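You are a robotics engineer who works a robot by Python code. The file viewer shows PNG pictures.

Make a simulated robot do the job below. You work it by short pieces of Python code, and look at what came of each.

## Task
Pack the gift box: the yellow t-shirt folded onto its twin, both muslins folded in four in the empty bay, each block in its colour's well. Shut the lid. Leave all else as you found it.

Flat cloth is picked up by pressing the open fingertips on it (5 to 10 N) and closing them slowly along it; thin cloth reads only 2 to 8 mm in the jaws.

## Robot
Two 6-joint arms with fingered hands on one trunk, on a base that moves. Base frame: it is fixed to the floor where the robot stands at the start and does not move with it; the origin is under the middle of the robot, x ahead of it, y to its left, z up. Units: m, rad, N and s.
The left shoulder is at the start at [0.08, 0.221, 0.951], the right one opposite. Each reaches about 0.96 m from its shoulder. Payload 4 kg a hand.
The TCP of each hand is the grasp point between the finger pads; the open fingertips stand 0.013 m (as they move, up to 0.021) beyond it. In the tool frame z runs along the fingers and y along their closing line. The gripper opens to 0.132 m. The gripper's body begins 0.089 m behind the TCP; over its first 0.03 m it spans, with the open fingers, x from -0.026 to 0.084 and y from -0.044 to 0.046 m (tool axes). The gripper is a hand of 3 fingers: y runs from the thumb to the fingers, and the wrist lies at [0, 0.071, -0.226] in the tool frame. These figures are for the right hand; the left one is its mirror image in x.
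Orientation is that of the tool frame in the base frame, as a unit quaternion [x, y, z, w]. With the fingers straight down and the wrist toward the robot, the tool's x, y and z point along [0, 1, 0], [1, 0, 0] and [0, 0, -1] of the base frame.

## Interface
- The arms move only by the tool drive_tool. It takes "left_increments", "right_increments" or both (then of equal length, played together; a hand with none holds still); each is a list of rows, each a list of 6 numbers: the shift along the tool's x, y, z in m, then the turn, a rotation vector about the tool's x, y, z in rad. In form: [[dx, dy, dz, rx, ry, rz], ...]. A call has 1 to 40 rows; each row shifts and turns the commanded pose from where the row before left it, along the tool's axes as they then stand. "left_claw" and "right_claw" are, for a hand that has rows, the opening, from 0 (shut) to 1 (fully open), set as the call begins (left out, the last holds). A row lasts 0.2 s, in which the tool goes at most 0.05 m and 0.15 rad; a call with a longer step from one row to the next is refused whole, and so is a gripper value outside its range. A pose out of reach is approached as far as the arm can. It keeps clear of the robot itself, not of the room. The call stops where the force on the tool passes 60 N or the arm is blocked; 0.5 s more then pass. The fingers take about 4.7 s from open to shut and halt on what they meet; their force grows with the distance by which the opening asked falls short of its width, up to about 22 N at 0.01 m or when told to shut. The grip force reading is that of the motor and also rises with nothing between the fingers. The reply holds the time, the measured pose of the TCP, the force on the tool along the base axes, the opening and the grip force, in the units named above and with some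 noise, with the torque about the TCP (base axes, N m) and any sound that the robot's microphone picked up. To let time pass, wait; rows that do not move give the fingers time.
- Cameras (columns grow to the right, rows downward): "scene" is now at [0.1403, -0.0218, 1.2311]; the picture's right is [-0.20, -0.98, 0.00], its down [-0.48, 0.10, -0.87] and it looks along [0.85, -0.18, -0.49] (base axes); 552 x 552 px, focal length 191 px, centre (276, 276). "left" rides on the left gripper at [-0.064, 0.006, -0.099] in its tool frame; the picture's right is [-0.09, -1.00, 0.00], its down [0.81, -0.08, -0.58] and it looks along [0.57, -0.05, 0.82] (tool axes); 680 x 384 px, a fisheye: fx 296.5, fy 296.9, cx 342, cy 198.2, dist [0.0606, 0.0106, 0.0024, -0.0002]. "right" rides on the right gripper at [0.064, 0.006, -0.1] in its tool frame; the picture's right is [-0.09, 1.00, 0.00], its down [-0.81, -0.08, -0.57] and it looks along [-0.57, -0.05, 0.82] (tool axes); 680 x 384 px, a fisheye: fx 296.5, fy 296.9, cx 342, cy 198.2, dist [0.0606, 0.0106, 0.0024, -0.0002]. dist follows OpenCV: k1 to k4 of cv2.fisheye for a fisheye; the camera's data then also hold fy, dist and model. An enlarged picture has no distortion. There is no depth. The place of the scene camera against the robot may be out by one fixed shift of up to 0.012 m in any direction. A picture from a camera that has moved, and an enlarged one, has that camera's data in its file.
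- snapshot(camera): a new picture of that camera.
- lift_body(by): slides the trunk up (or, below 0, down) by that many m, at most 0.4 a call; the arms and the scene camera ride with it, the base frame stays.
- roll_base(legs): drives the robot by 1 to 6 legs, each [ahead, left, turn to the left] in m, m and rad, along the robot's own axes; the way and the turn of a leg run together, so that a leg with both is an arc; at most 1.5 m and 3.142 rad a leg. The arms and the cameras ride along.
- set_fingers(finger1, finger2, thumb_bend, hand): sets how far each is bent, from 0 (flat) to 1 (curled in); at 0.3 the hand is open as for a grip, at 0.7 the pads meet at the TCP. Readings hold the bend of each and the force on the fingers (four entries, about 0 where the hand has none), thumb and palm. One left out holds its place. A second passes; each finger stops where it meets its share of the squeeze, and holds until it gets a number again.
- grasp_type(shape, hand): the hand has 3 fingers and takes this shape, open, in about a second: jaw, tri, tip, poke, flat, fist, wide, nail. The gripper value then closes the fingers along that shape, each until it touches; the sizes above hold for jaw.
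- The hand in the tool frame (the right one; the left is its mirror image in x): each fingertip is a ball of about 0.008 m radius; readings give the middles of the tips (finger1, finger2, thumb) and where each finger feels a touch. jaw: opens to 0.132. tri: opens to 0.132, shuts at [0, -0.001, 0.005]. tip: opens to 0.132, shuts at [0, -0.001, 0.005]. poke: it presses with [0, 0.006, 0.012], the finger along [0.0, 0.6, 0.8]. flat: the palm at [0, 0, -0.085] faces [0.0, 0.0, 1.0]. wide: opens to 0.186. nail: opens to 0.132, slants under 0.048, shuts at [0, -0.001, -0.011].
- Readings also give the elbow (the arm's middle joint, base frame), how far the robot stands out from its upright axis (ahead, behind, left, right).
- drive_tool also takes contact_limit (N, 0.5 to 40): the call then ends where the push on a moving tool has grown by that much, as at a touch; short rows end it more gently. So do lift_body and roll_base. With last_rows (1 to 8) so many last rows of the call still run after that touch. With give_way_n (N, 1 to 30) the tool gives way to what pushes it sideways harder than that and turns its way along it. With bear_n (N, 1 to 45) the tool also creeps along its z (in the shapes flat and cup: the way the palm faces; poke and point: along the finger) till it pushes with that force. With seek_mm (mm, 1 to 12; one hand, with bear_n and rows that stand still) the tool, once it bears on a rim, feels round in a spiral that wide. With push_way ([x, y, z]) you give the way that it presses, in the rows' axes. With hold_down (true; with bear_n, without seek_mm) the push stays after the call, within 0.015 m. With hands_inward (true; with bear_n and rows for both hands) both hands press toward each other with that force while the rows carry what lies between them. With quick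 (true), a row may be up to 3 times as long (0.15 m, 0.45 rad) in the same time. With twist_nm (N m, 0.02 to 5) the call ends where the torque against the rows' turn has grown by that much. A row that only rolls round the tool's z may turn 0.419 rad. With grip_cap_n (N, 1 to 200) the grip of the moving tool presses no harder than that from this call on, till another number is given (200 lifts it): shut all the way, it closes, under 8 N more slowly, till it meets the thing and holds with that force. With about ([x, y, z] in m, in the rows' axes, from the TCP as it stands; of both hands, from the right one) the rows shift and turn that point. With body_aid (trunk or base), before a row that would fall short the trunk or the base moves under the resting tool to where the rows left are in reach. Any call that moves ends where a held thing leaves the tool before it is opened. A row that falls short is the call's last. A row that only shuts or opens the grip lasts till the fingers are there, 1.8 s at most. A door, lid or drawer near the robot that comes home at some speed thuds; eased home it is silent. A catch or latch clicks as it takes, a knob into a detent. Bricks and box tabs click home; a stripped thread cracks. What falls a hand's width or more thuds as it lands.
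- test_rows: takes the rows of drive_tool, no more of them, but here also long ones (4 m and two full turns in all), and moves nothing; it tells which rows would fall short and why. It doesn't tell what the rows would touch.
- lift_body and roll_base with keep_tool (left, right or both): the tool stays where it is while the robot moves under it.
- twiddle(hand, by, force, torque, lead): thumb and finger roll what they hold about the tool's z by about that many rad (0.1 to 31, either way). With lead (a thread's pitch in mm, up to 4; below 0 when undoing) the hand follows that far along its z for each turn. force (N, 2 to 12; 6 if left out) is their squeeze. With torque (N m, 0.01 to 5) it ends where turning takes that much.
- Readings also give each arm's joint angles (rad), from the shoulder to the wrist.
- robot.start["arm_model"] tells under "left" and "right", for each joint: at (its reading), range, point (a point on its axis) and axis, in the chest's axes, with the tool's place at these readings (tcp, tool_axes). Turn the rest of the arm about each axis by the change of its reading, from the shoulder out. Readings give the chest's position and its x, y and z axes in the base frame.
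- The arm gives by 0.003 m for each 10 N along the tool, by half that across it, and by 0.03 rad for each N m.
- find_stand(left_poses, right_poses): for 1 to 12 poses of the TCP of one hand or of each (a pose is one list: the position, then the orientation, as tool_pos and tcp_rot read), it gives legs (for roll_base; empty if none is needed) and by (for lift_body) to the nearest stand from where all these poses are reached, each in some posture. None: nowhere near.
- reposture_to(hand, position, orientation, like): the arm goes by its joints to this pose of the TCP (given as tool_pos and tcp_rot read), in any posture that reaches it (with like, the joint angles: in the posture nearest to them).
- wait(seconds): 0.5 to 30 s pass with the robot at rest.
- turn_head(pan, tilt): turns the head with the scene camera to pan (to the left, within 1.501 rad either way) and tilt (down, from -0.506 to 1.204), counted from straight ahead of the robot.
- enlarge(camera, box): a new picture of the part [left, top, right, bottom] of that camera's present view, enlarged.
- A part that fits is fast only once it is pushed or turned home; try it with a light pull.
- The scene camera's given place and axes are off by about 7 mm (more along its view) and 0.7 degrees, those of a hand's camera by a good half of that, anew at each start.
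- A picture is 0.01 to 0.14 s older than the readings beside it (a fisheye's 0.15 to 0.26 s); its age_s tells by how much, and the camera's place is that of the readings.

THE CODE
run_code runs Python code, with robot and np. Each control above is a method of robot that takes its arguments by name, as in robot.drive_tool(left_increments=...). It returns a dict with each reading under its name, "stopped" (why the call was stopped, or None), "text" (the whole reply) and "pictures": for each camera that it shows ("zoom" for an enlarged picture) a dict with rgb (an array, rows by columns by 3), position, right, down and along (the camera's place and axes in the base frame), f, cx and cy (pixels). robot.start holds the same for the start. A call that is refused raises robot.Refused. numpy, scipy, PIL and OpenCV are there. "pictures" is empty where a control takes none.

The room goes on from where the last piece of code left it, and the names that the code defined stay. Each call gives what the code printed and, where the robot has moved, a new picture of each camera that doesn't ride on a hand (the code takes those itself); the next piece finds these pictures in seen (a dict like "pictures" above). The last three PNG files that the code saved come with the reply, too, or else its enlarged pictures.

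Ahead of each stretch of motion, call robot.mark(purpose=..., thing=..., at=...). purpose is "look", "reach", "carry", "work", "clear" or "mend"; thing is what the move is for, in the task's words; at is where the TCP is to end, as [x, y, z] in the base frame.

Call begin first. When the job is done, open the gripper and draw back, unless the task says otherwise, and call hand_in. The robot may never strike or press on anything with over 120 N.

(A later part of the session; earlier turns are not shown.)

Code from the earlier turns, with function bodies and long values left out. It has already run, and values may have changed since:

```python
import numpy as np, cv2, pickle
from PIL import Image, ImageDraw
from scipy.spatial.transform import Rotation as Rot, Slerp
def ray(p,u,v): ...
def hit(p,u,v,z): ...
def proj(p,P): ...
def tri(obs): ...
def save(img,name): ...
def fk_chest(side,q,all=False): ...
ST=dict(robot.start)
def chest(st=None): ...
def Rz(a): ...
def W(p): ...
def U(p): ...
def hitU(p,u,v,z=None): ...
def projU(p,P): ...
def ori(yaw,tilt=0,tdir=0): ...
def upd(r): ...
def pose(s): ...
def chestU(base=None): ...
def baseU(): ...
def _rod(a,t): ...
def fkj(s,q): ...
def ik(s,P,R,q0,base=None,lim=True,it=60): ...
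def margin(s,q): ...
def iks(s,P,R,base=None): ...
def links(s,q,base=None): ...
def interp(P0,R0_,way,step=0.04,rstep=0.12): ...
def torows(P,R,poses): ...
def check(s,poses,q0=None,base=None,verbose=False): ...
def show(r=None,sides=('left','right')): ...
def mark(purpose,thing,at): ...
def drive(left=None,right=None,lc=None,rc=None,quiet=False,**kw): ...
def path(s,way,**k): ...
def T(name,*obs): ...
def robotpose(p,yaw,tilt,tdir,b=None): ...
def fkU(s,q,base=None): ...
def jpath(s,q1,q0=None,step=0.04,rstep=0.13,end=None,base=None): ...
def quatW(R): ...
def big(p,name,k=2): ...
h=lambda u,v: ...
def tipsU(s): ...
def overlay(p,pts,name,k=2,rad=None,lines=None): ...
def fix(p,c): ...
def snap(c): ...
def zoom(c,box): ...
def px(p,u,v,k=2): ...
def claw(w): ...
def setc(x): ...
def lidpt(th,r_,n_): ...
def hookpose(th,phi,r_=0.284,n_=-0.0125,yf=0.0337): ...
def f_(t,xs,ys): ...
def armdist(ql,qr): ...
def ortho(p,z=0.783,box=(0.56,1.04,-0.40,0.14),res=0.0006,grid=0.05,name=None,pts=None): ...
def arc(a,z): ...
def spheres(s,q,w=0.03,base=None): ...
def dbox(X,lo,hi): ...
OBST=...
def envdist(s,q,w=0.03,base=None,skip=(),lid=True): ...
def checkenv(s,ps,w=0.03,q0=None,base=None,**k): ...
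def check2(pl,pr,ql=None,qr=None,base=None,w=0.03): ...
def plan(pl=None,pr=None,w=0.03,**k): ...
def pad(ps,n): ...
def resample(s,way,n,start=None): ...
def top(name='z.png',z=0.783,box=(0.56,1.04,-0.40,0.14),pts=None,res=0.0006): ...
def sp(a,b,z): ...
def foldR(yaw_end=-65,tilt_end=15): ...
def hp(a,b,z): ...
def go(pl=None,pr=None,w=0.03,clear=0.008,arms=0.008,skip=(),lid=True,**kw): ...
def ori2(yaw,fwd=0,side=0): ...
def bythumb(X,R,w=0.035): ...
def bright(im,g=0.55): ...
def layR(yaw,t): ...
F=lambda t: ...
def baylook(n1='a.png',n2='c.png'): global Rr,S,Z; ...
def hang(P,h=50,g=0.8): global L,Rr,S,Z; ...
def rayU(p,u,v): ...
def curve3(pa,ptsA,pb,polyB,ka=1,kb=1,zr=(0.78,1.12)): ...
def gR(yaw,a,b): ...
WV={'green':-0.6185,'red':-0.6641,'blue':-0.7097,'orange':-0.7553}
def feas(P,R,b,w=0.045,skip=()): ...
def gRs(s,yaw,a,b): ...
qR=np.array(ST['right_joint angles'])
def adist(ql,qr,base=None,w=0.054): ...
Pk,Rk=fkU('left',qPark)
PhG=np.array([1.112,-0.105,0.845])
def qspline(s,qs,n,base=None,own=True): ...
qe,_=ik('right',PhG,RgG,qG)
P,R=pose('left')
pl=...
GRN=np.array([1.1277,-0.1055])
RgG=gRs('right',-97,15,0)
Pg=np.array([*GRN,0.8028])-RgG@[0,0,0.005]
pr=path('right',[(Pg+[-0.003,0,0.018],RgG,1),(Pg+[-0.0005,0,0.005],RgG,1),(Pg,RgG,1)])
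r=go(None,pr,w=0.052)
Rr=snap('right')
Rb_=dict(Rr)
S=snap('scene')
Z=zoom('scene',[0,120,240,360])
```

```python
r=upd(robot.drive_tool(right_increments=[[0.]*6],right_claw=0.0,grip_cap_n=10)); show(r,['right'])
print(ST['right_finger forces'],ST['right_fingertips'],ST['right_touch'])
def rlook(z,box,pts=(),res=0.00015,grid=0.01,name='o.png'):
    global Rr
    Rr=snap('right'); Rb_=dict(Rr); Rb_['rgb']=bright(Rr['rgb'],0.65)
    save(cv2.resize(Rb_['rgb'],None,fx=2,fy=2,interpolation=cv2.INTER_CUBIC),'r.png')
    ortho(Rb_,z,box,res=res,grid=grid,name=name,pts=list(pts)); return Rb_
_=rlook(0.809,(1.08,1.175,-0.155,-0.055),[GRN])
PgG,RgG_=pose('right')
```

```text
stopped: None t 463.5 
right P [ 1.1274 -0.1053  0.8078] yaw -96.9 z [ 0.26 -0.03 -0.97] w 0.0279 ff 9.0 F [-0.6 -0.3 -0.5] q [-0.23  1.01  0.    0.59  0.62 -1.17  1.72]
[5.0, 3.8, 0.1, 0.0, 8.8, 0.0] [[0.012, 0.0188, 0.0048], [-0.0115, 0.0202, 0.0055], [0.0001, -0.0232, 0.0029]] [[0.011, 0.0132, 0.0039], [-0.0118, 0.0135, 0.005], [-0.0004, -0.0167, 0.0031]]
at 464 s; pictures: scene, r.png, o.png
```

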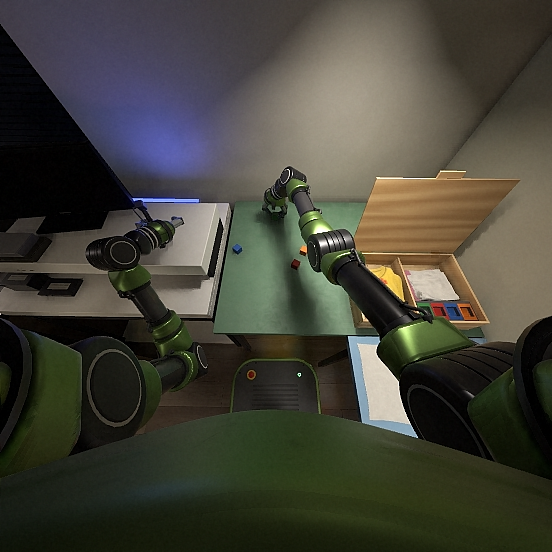

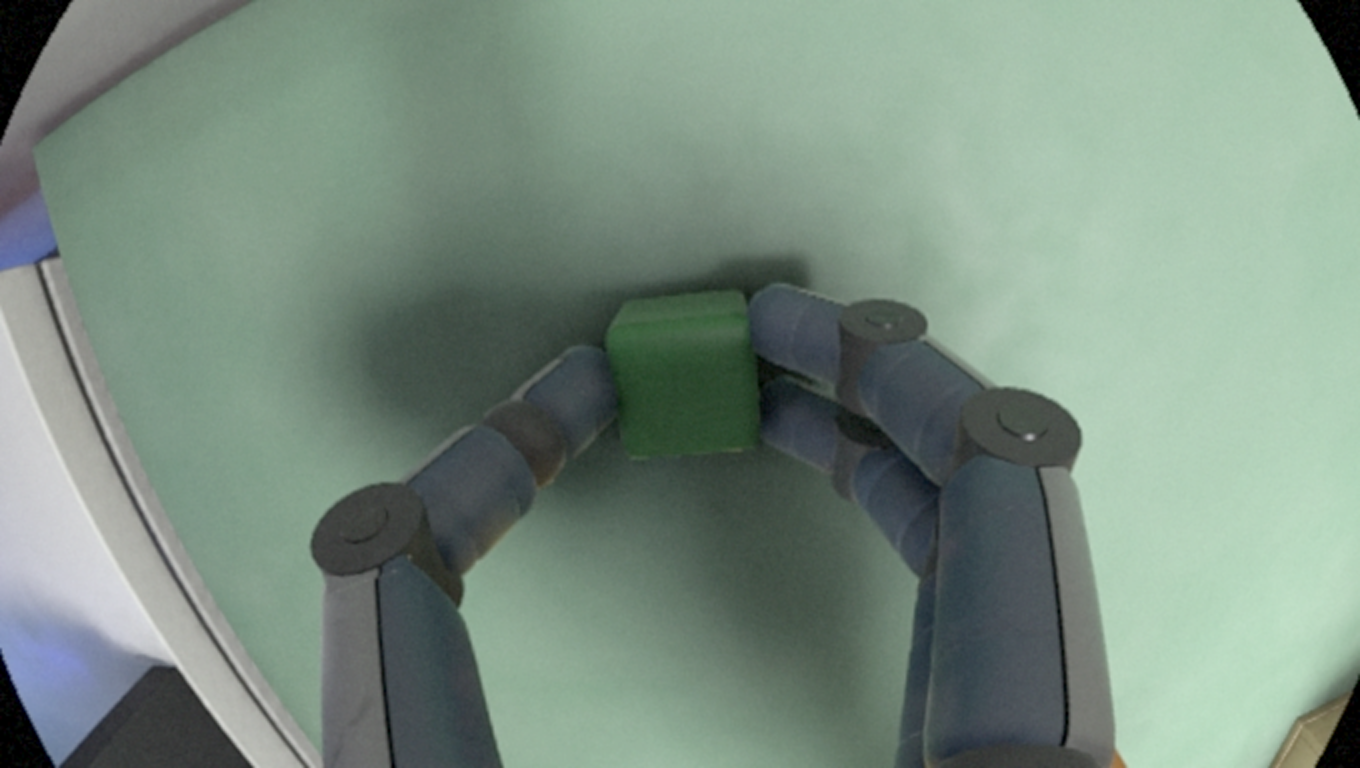

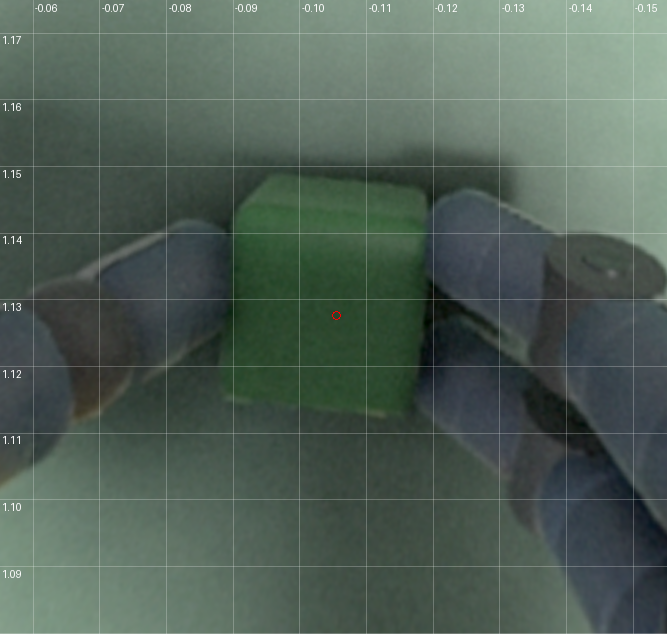

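```python
def inhand(c,rot):
    """block's top centre and axes in the tool frame"""
    P,R=pose('right'); return R.T@(np.array([c[0],c[1],0.809])-P), R.T@Rz(np.radians(rot))
HB=inhand((1.129,-0.1037),-5.1); print(HB)
def placepose(k,ztop,HB,rot=None,du=0,dv=0):
    t,Rb=HB
    best=min(((np.linalg.norm(Rot.from_matrix((Rz(np.radians(a+(rot or 0)))@Rb.T).T@ori(180)).as_rotvec()),a) for a in (0,90,180,270)))[1]
    R=Rz(np.radians(best+(rot or 0)))@Rb.T
    return np.array([0.6383+du,WV[k]+dv,ztop])-R@t,R
Pw,Rw=placepose('green',0.895,HB); print(Pw,Rw.round(3))
mark('carry','green block',Pw)
r=upd(robot.lift_body(by=0.11)); show(r); print(baseU())
qR=np.array(ST['right_joint angles'])
qw,e=ik('right',Pw,Rw,[0.93,-0.15,0,2.3,0.4,-1.5,2.24]); print(qw,e)
def via(P_,R_,seed): 
    q,e=ik('right',P_,R_,seed); assert e<1e-3,e; return q
q1=via((0.93,-0.19,0.915),gRs('right',-108,15,0),[-0.2,0.4,0,1.7,0.5,-1.4,2.0])
q2=via((0.775,-0.37,0.92),gRs('right',-138,15,0),[0.1,0.0,0,2.2,0.4,-1.5,2.2])
q3=via((0.67,-0.57,0.915),gRs('right',-172,15,0),qw)
pr=qspline('right',[qR,q1,q2,q3,qw],None)
plan(None,pr,w=0.03); check('right',pr,verbose=True)
```

```text
(array([ 0.0016, -0.0018, -0.0008]), array([[ 0.966 , -0.0298,  0.2569],
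       [-0.0308, -0.9995, -0.0003],
       [ 0.2568, -0.0076, -0.9664]]))
[ 0.6365 -0.6171  0.8938] [[-0.03  -1.    -0.008]
 [-0.966  0.031 -0.257]
 [ 0.257 -0.    -0.966]]
stopped: None t 465.6 
left P [0.8784 0.2574 1.1134] yaw 111.5 z [ 0.81  0.34 -0.48] w 0.0519 ff 0.1 F [-1.   1.   1.1] q [ 0.45  0.12  0.    2.43  0.74 -1.55  1.44]
right P [ 1.1272 -0.1051  0.9167] yaw -96.9 z [ 0.26 -0.03 -0.97] w 0.0274 ff 10.1 F [-0.8 -0.5 -1.2] q [-0.23  1.01  0.    0.6   0.61 -1.18  1.72]
(np.float64(0.3183560254542354), np.float64(-0.10925749885926477), np.float64(0.43001095500736375), np.float64(1.3298))
[ 0.9342 -0.1581  0.      2.3155  0.3896 -1.5184  2.2608] 8.180067064621949e-05
right n 17 err 0.0001 margin 0.19 dq 0.39 q [ 0.93 -0.16  0.    2.32  0.39 -1.52  2.26] step 0.044 0.12 [(0.018, 'tip', 'bF', 16), (0.041, 'tip', 'bL', 10), (0.064, 'tip', 'div', 14)]
arms (0.29, 'elb', 'elb', 3)
0 [ 1.086 -0.117  0.92 ] [-0.23  0.81  0.    0.99  0.58 -1.32  1.85] e0.0001 el [ 0.69 -0.26  1.1 ] wr [ 1.02 -0.18  1.14]
1 [ 1.046 -0.135  0.918] [-0.22  0.66  0.    1.25  0.55 -1.41  1.93] e0.0001 el [ 0.65 -0.27  1.06] wr [ 0.98 -0.2   1.14]
2 [ 1.006 -0.154  0.915] [-0.21  0.54  0.    1.46  0.53 -1.47  2.  ] e0.0000 el [ 0.62 -0.28  1.03] wr [ 0.94 -0.21  1.13]
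3 [ 0.967 -0.173  0.913] [-0.2   0.42  0.    1.64  0.51 -1.51  2.06] e0.0000 el [ 0.58 -0.29  1.  ] wr [ 0.89 -0.23  1.13]
4 [ 0.927 -0.192  0.912] [-0.19  0.31  0.    1.81  0.48 -1.54  2.12] e0.0000 el [ 0.54 -0.3   0.98] wr [ 0.85 -0.24  1.13]
5 [ 0.893 -0.22   0.912] [-0.15  0.21  0.    1.95  0.46 -1.56  2.17] e0.0000 el [ 0.51 -0.31  0.97] wr [ 0.81 -0.26  1.13]
6 [ 0.863 -0.252  0.913] [-0.1   0.12  0.    2.07  0.44 -1.57  2.21] e0.0000 el [ 0.48 -0.32  0.96] wr [ 0.78 -0.29  1.13]
7 [ 0.835 -0.285  0.915] [-0.04  0.04  0.    2.18  0.41 -1.58  2.25] e0.0000 el [ 0.45 -0.33  0.96] wr [ 0.75 -0.31  1.13]
8 [ 0.807 -0.319  0.918] [ 0.03 -0.03  0.    2.27  0.4  -1.59  2.28] e0.0000 el [ 0.42 -0.33  0.95] wr [ 0.72 -0.34  1.13]
9 [ 0.782 -0.355  0.919] [ 0.12 -0.09  0.    2.33  0.38 -1.59  2.3 ] e0.0000 el [ 0.4  -0.33  0.95] wr [ 0.69 -0.36  1.14]
10 [ 0.767 -0.396  0.917] [ 0.23 -0.12  0.    2.35  0.38 -1.59  2.3 ] e0.0000 el [ 0.39 -0.33  0.95] wr [ 0.68 -0.39  1.14]
11 [ 0.752 -0.437  0.916] [ 0.35 -0.13  0.    2.36  0.39 -1.59  2.29] e0.0000 el [ 0.39 -0.33  0.95] wr [ 0.66 -0.42  1.13]
12 [ 0.734 -0.477  0.916] [ 0.47 -0.14  0.    2.37  0.39 -1.59  2.29] e0.0000 el [ 0.38 -0.32  0.95] wr [ 0.65 -0.45  1.13]
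13 [ 0.712 -0.515  0.916] [ 0.59 -0.15  0.    2.38  0.4  -1.59  2.28] e0.0000 el [ 0.38 -0.32  0.95] wr [ 0.63 -0.48  1.13]
14 [ 0.687 -0.551  0.915] [ 0.72 -0.15  0.    2.38  0.4  -1.59  2.27] e0.0000 el [ 0.38 -0.32  0.95] wr [ 0.61 -0.51  1.13]
15 [ 0.659 -0.584  0.911] [ 0.83 -0.16  0.    2.37  0.4  -1.58  2.27] e0.0000 el [ 0.38 -0.31  0.95] wr [ 0.58 -0.53  1.13]
16 [ 0.637 -0.617  0.894] [ 0.93 -0.16  0.    2.32  0.39 -1.52  2.26] e0.0000 el [ 0.38 -0.31  0.95] wr [ 0.57 -0.56  1.11]
at 466 s; pictures: scene
```

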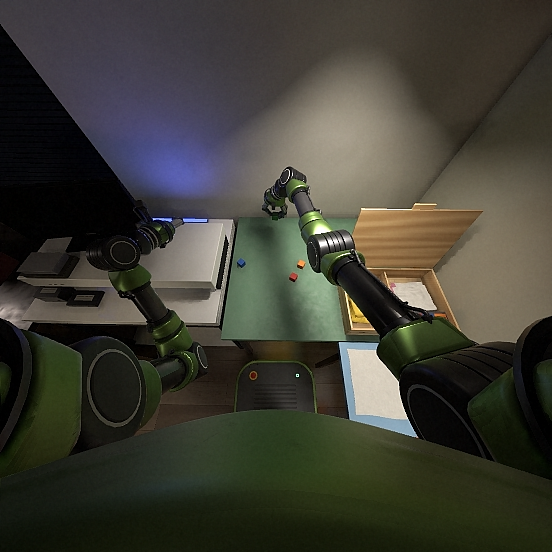

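```python
r=go(None,pr,w=0.03)
def sq(c,h=0.01715): return [(c[0]+a*h,c[1]+b*h) for a in(-1,1) for b in(-1,1)]
_=rlook(0.839,(0.59,0.70,-0.73,-0.58),sum([sq((0.6383,WV[k])) for k in('green','red','blue')],[]),res=0.00015)
print(ST['right_touch'])
```

```text
right n 17 err 0.0001 margin 0.19 dq 0.39 [(0.018, 'tip', 'bF', 16), (0.041, 'tip', 'bL', 10), (0.064, 'tip', 'div', 14)]
arms (0.29, 'elb', 'elb', 3)
stopped: None t 469.9 
right P [ 0.634  -0.6159  0.894 ] yaw 178.0 z [-0.01 -0.26 -0.97] w 0.0277 ff 10.1 F [ 0.1 -0.7 -1.1] q [ 0.94 -0.17  0.    2.33  0.39 -1.52  2.26]
[[0.0111, 0.0134, 0.0057], [-0.012, 0.0141, 0.0045], [-0.0002, -0.0154, 0.0035]]
at 470 s; pictures: scene, r.png, o.png
```

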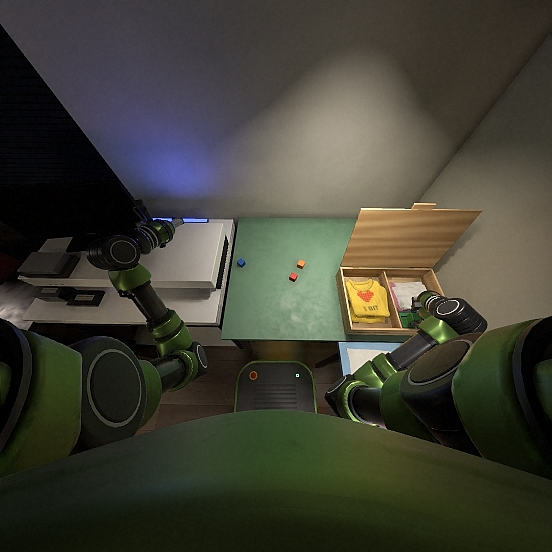

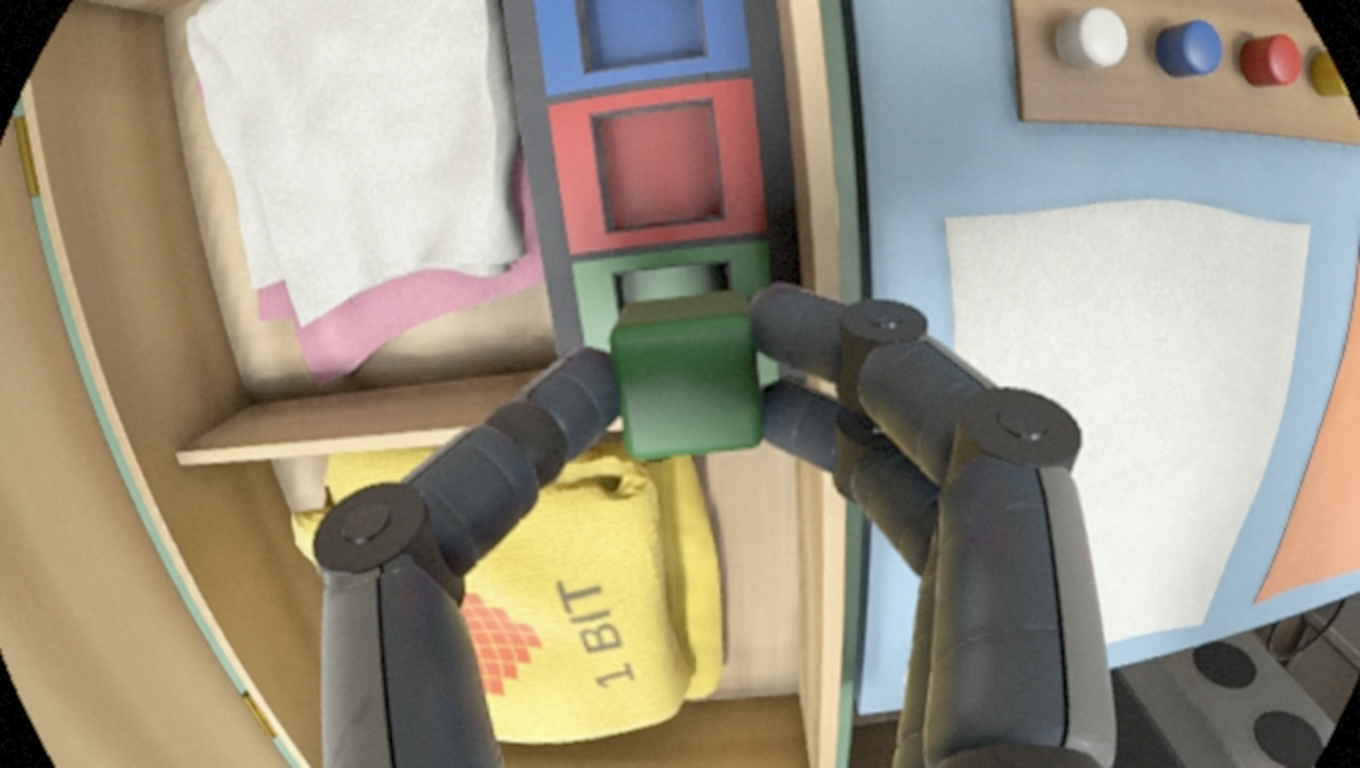

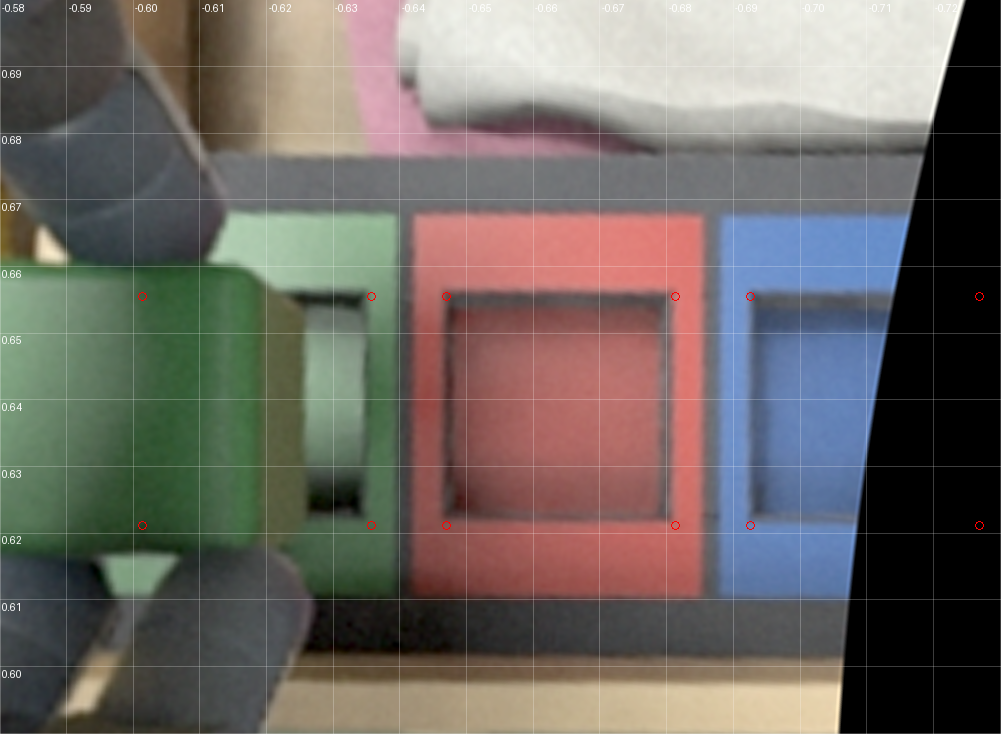

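```python
P,R=pose('right'); c=P+R@HB[0]; print(c, R@HB[1])
Rb_=dict(Rr); Rb_['rgb']=bright(Rr['rgb'],0.65)
ortho(Rb_,c[2],(0.60,0.675,-0.655,-0.58),res=0.0001,grid=0.01,name='o.png',pts=sq(c,0.015))
Z=zoom('right',[270,90,430,250]); save(bright(Z['rgb'],0.65),'z.png')
I=Image.open('z.png').convert('RGB'); d=ImageDraw.Draw(I)
for zz,col in((0,(255,0,0)),(-0.03,(255,255,0))):
    for x in (-0.015,0.015):
        for y in (-0.015,0.015):
            q_=projU(Z,[c+R@HB[1]@[x,y,zz]])[0]; d.ellipse([q_[0]-3,q_[1]-3,q_[0]+3,q_[1]+3],outline=col)
I.save('z.png')
```

```text
[ 0.6357 -0.6173  0.8952] [[-0.0043  1.     -0.0034]
 [-1.     -0.0043 -0.0015]
 [-0.0015  0.0034  1.    ]]
at 470 s; pictures: o.png, z.png
```

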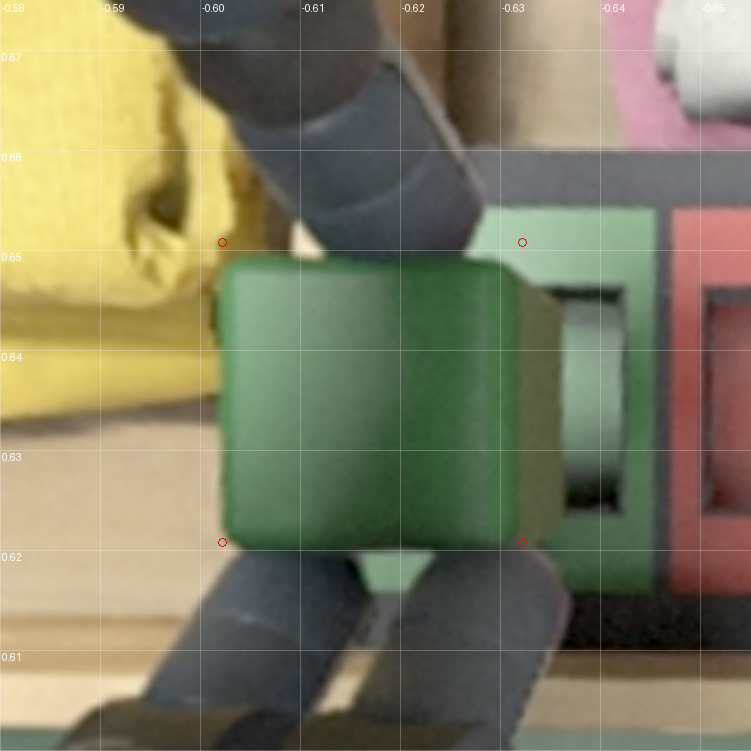

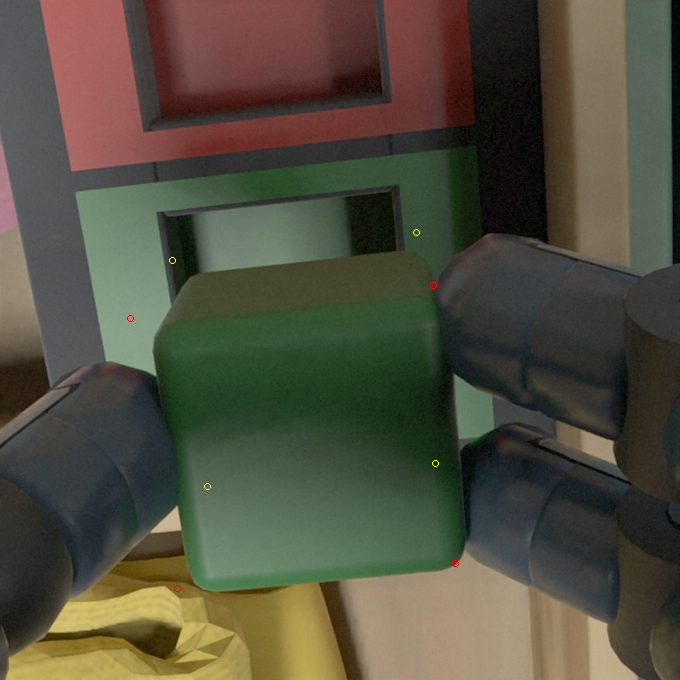

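```python
WU=0.6392; WV['green']=-0.6184
P,R=pose('right'); Pe=P+np.array([WU-0.6348,WV['green']+0.617,0]); Pe[2]=0.8655
mark('carry','green block',Pe)
pr=path('right',[(Pe+[0,0,0.014],R,1),(Pe+[0,0,0.006],R,1),(Pe,R,2)])
r=go(None,pr,w=0.028,skip=('wells',),clear=-0.001,contact_limit=4)
P,R=pose('right')
_=rlook(0.839,(0.59,0.70,-0.70,-0.58),sum([sq((WU,WV[k])) for k in('green','red')],[]),res=0.00015)
Z=zoom('right',[270,90,430,250]); save(bright(Z['rgb'],0.65),'z.png'); print(ST['right_touch'],ST['right_finger forces'])
```

```text
right n 4 err 0.0001 margin 0.28 dq 0.05 [(0.003, 'tip', 'bF', 1)]
arms (0.307, 'elb', 'elb', 3)
stopped: None t 472.4 
right P [ 0.6392 -0.6164  0.8651] yaw 178.0 z [-0.01 -0.26 -0.97] w 0.0277 ff 9.2 F [-0.1 -1.1 -1.5] q [ 0.92 -0.2   0.    2.26  0.39 -1.42  2.24]
[[0.0109, 0.0126, 0.0054], [-0.012, 0.014, 0.0044], [-0.0008, -0.0162, 0.0033]] [4.8, 4.5, 0.0, 0.0, 9.5, 0.0]
at 472 s; pictures: scene, r.png, o.png, z.png
```

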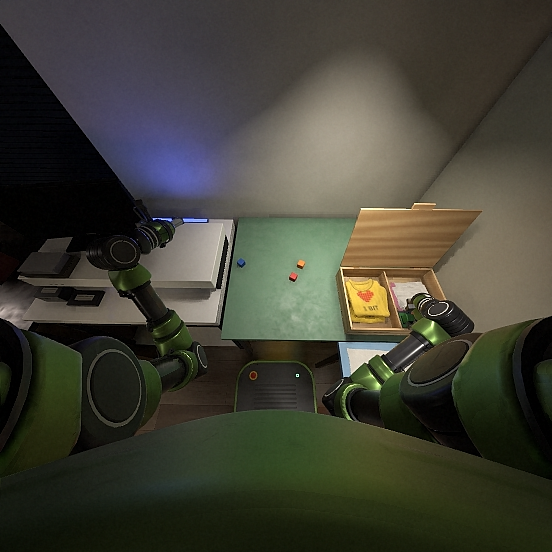

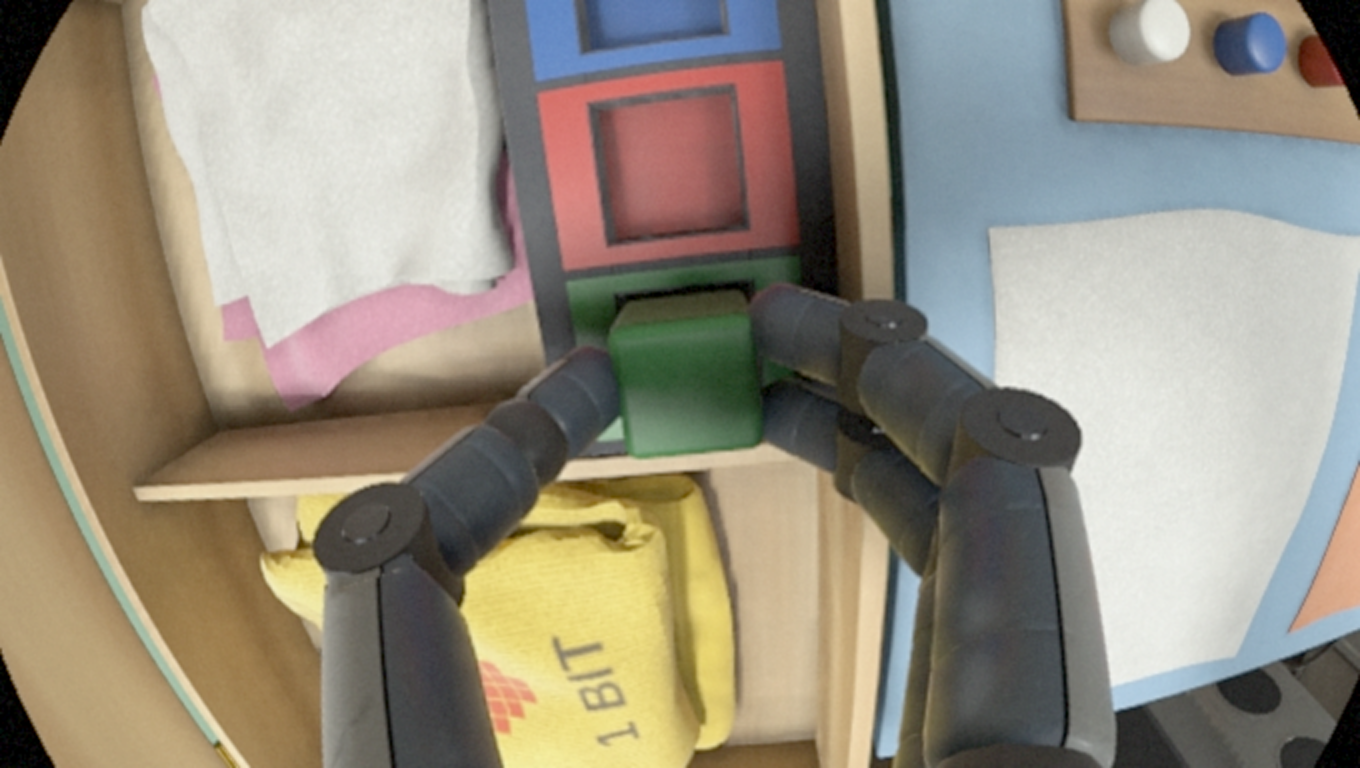

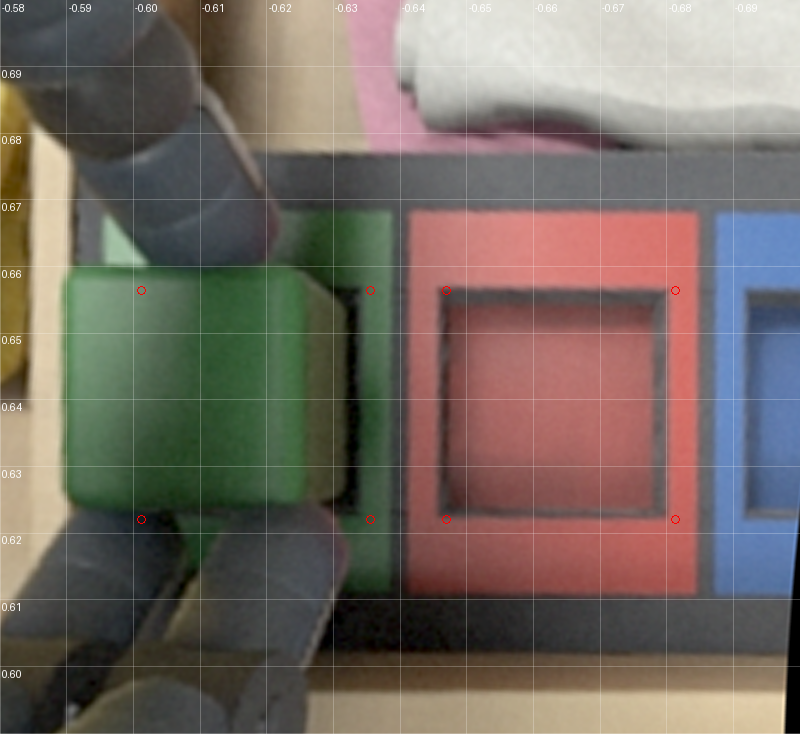

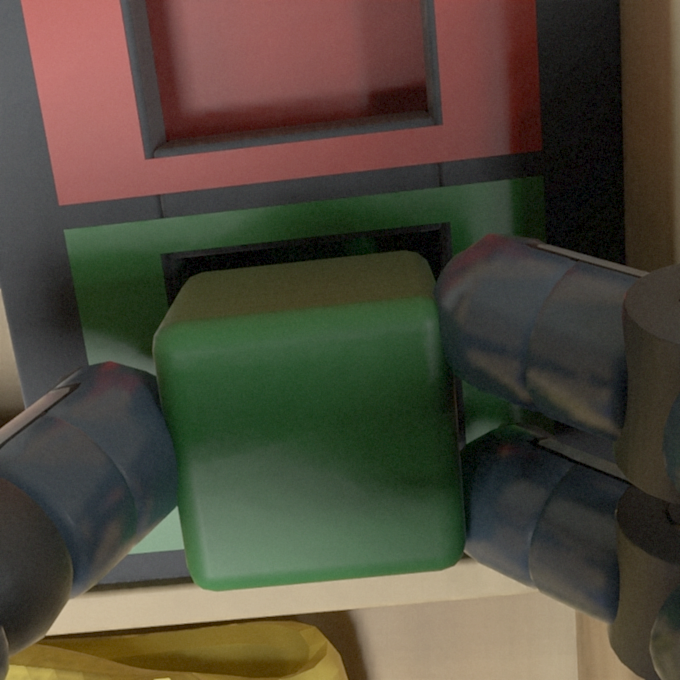

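```python
OBST['bF']=((0.594,-0.79,0.77),(0.602,-0.389,0.858))
P,R=pose('right')
r=drive(right=[(P+[0,0,-0.0035],R)],contact_limit=3)
mark('clear','green block',pose('right')[0]+[0,0,0.04])
r=upd(robot.drive_tool(right_increments=[[0.]*6],right_claw=claw(0.036))); show(r,['right']); print(r['text'][-600:])
Z=zoom('right',[270,90,430,250]); save(bright(Z['rgb'],0.65),'z.png'); print(ST['right_touch'],ST['right_finger forces'])
```

```text
stopped: None t 473.1 
right P [ 0.6394 -0.6166  0.8617] yaw 178.0 z [-0.01 -0.26 -0.97] w 0.0277 ff 9.8 F [ 0.2 -0.8 -0.8] q [ 0.92 -0.2   0.    2.25  0.39 -1.41  2.23]
stopped: None t 474.4 
right P [ 0.6401 -0.6164  0.862 ] yaw 178.0 z [-0.01 -0.26 -0.97] w 0.0333 ff 0.1 F [ 2.9 -1.3  0.1] q [ 0.92 -0.2   0.    2.25  0.39 -1.41  2.23]
fingertips: [[0.0117, 0.023, 0.0063], [-0.0121, 0.0218, 0.0032], [0.0001, -0.0248, 0.0028]]
right_touch: [-, [-0.0133, 0.0386, -0.0009], -]
right_joint angles: [0.923, -0.197, 0.0, 2.251, 0.387, -1.414, 2.234]
right_elbow: [0.465, -0.12, 0.955]
right joints allow a turn about the tool's z of: [0.524, -0.873]
trunk travel left (down, up): [-0.583, 0.257]
robot x, y, heading: [0.3309, 0.0335, 0.433]
stands out: [0.6, 0.29, 0.42, 0.56]
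chest position: [0.3337, 0.0309, 1.3298]
chest axes: [[0.9068, 0.4216, -0.0017], [-0.4216, 0.9068, -0.0001], [0.0015, 0.0008, 1.0]]
head pan, tilt: [-0.002, 1.049]
[None, [-0.0133, 0.0386, -0.0009], None] [0.1, 3.2, 0.0, 0.0, 0.0, 0.0]
at 474 s; pictures: scene, z.png
```

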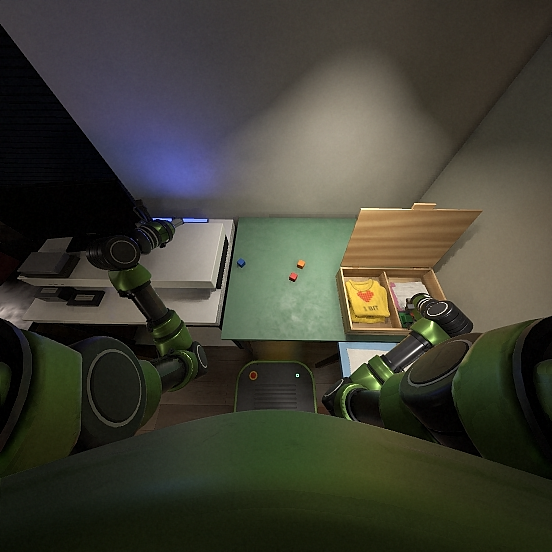

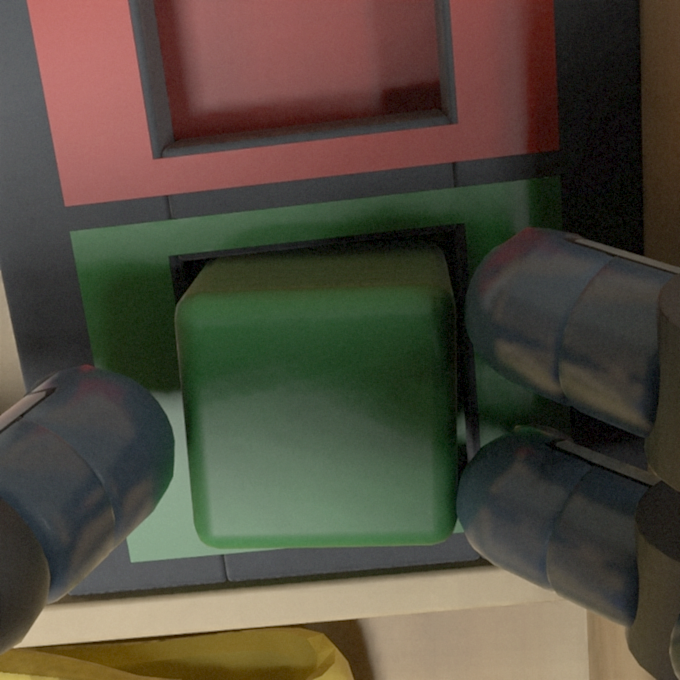

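```python
P,R=pose('right')
r=drive(right=path('right',[(P+[0.001,0,0.008],R,1),(P+[0.003,0.002,0.03],R,1)]))
Rb_=rlook(0.856,(0.60,0.68,-0.66,-0.58),sq((WU,WV['green']),0.015),res=0.00012,name='g.png')
RED=np.array([0.850,-0.193]); RgR=gRs('right',-120,5,0)
qR=np.array(ST['right_joint angles'])
Ph=np.array([*RED,0.842])+[-0.006,-0.004,0]
qh=via(Ph,RgR,[-0.2,0.1,0,1.8,0.4,-1.3,2.3])
q3=via((0.68,-0.56,0.912),gRs('right',-172,13,0),qR)
q2=via((0.765,-0.38,0.912),gRs('right',-143,9,0),[0.1,0.0,0,2.2,0.4,-1.5,2.2])
q1=via((0.828,-0.235,0.885),gRs('right',-124,5,0),qh)
pr=qspline('right',[qR,q3,q2,q1,qh],None)
print([p_[0].round(3).tolist() for p_ in pr])
mark('reach','red block',(*RED,0.8085))
r=go(None,pr,w=0.052,rc=claw(0.052))
_=rlook(0.809,(0.80,0.96,-0.28,-0.14),[RED],res=0.0002)
```

```text
stopped: None t 475.5 
right P [ 0.6417 -0.6146  0.8917] yaw 178.0 z [-0.01 -0.26 -0.97] w 0.0358 ff 0.1 F [-0.6 -0.7 -1.1] q [ 0.92 -0.16  0.    2.31  0.38 -1.5   2.28]
[[0.664, -0.583, 0.905], [0.689, -0.551, 0.912], [0.712, -0.517, 0.913], [0.73, -0.48, 0.913], [0.746, -0.442, 0.912], [0.759, -0.403, 0.911], [0.772, -0.364, 0.912], [0.79, -0.327, 0.91], [0.809, -0.291, 0.906], [0.824, -0.254, 0.896], [0.832, -0.221, 0.873], [0.844, -0.197, 0.842]]
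right n 12 err 0.0 margin 0.21 dq 0.11 [(0.037, 'tip', 'bL', 6), (0.038, 'tip', 'bF', 0), (0.059, 'cam', 'lid', 8)]
arms (0.3, 'elb', 'elb', 11)
stopped: None t 479.1 
right P [ 0.8444 -0.1968  0.8423] yaw -120.0 z [ 0.08 -0.04 -1.  ] w 0.0512 ff 0.0 F [-0.3 -0.9 -0.1] q [-0.2   0.1   0.    1.9   0.46 -1.45  2.34]
at 479 s; pictures: scene, g.png, r.png, o.png
```

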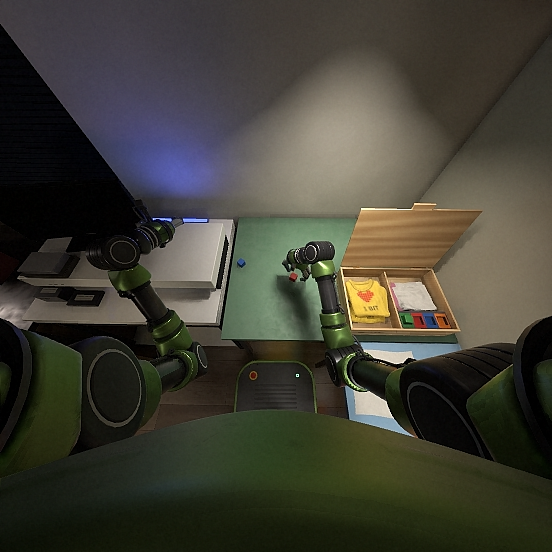

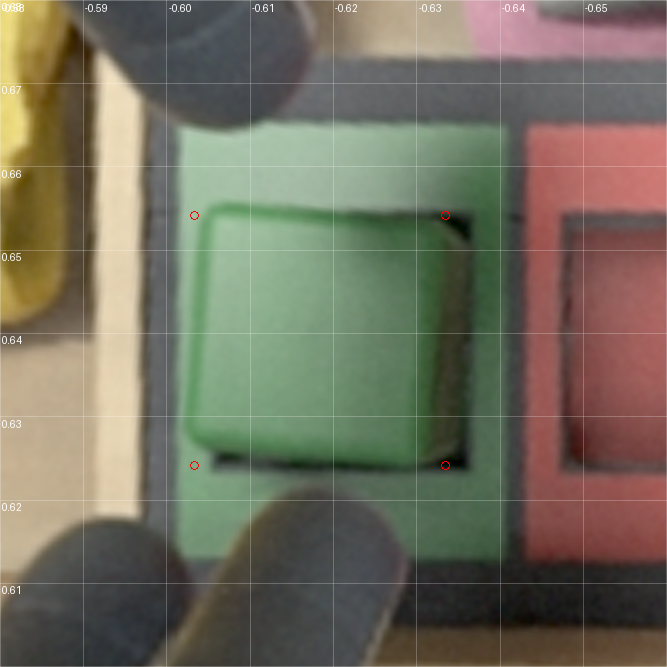

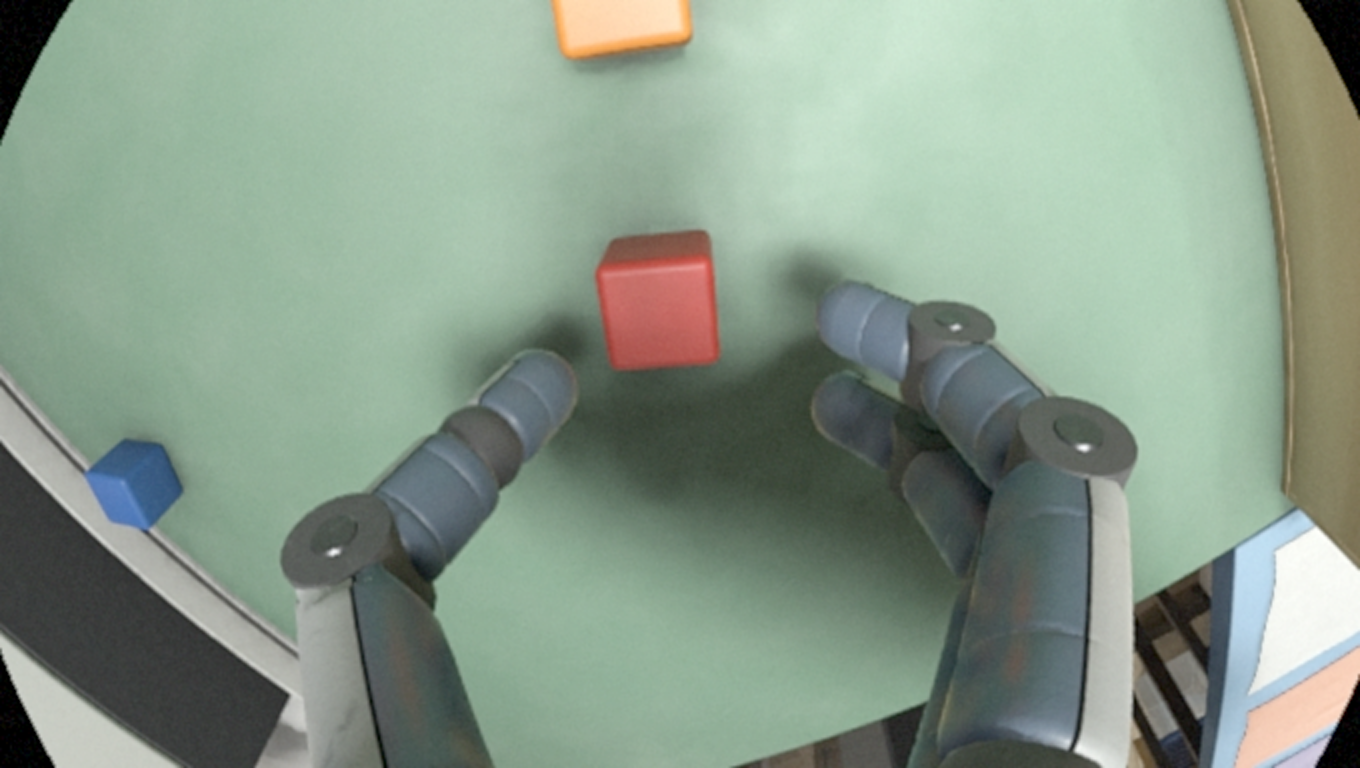

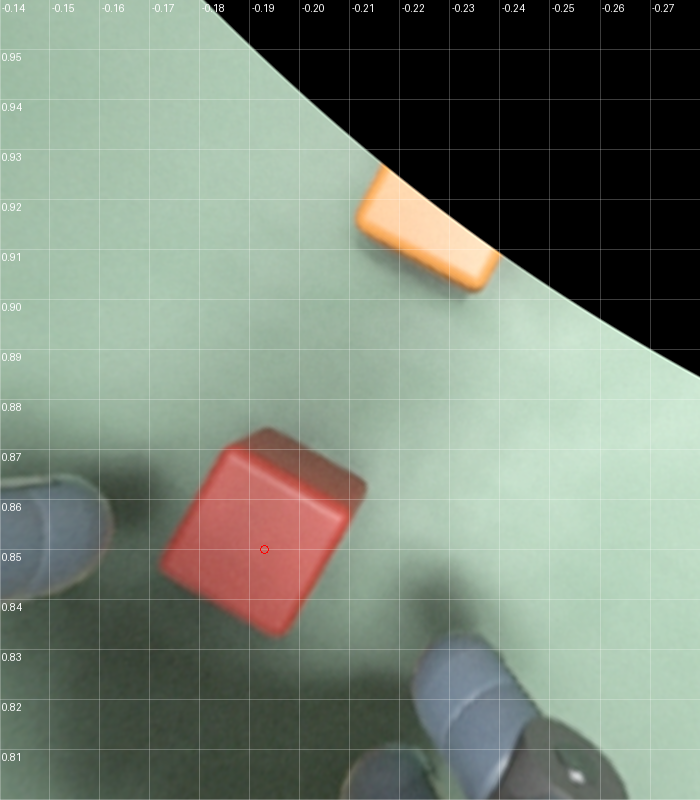

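```python
ortho(_,0.809,(0.86,0.99,0.0,0.13),res=0.0002,grid=0.01,name='b.png',pts=[(0.925,0.058)])
RED=np.array([0.8516,-0.191]); RgR=gRs('right',-120,5,0)
Pg=np.array([*RED,0.8035])-RgR@[0,-0.001,0.005]
pr=path('right',[(Pg+[-0.001,-0.001,0.018],RgR,1),(Pg+[0,0,0.005],RgR,1),(Pg,RgR,1)])
r=go(None,pr,w=0.052)
r=upd(robot.drive_tool(right_increments=[[0.]*6],right_claw=0.0,grip_cap_n=10)); show(r,['right'])
print(ST['right_finger forces'],ST['right_fingertips'],ST['right_touch'])
_=rlook(0.809,(0.81,0.89,-0.23,-0.15),[RED],res=0.00012)
```

```text
right n 3 err 0.0 margin 0.61 dq 0.06 [(0.028, 'mid', 'table', 2)]
arms (0.3, 'elb', 'elb', 0)
stopped: None t 480.1 
right P [ 0.8502 -0.1918  0.8085] yaw -120.0 z [ 0.07 -0.04 -1.  ] w 0.0512 ff 0.0 F [-0.1 -0.4 -0.2] q [-0.2   0.1   0.    1.8   0.46 -1.36  2.3 ]
stopped: None t 481.9 
right P [ 0.8502 -0.1918  0.8085] yaw -120.0 z [ 0.08 -0.04 -1.  ] w 0.0276 ff 10.1 F [-0.  -0.3  0. ] q [-0.2   0.1   0.    1.8   0.46 -1.36  2.3 ]
[4.2, 4.8, 0.0, 0.0, 9.0, 0.0] [[0.0127, 0.0211, 0.0048], [-0.0111, 0.0215, 0.0046], [-0.0007, -0.0205, 0.0019]] [[0.0121, 0.0154, 0.0055], [-0.0111, 0.0145, 0.0047], [0.0002, -0.0154, 0.0032]]
at 482 s; pictures: scene, b.png, r.png, o.png
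```

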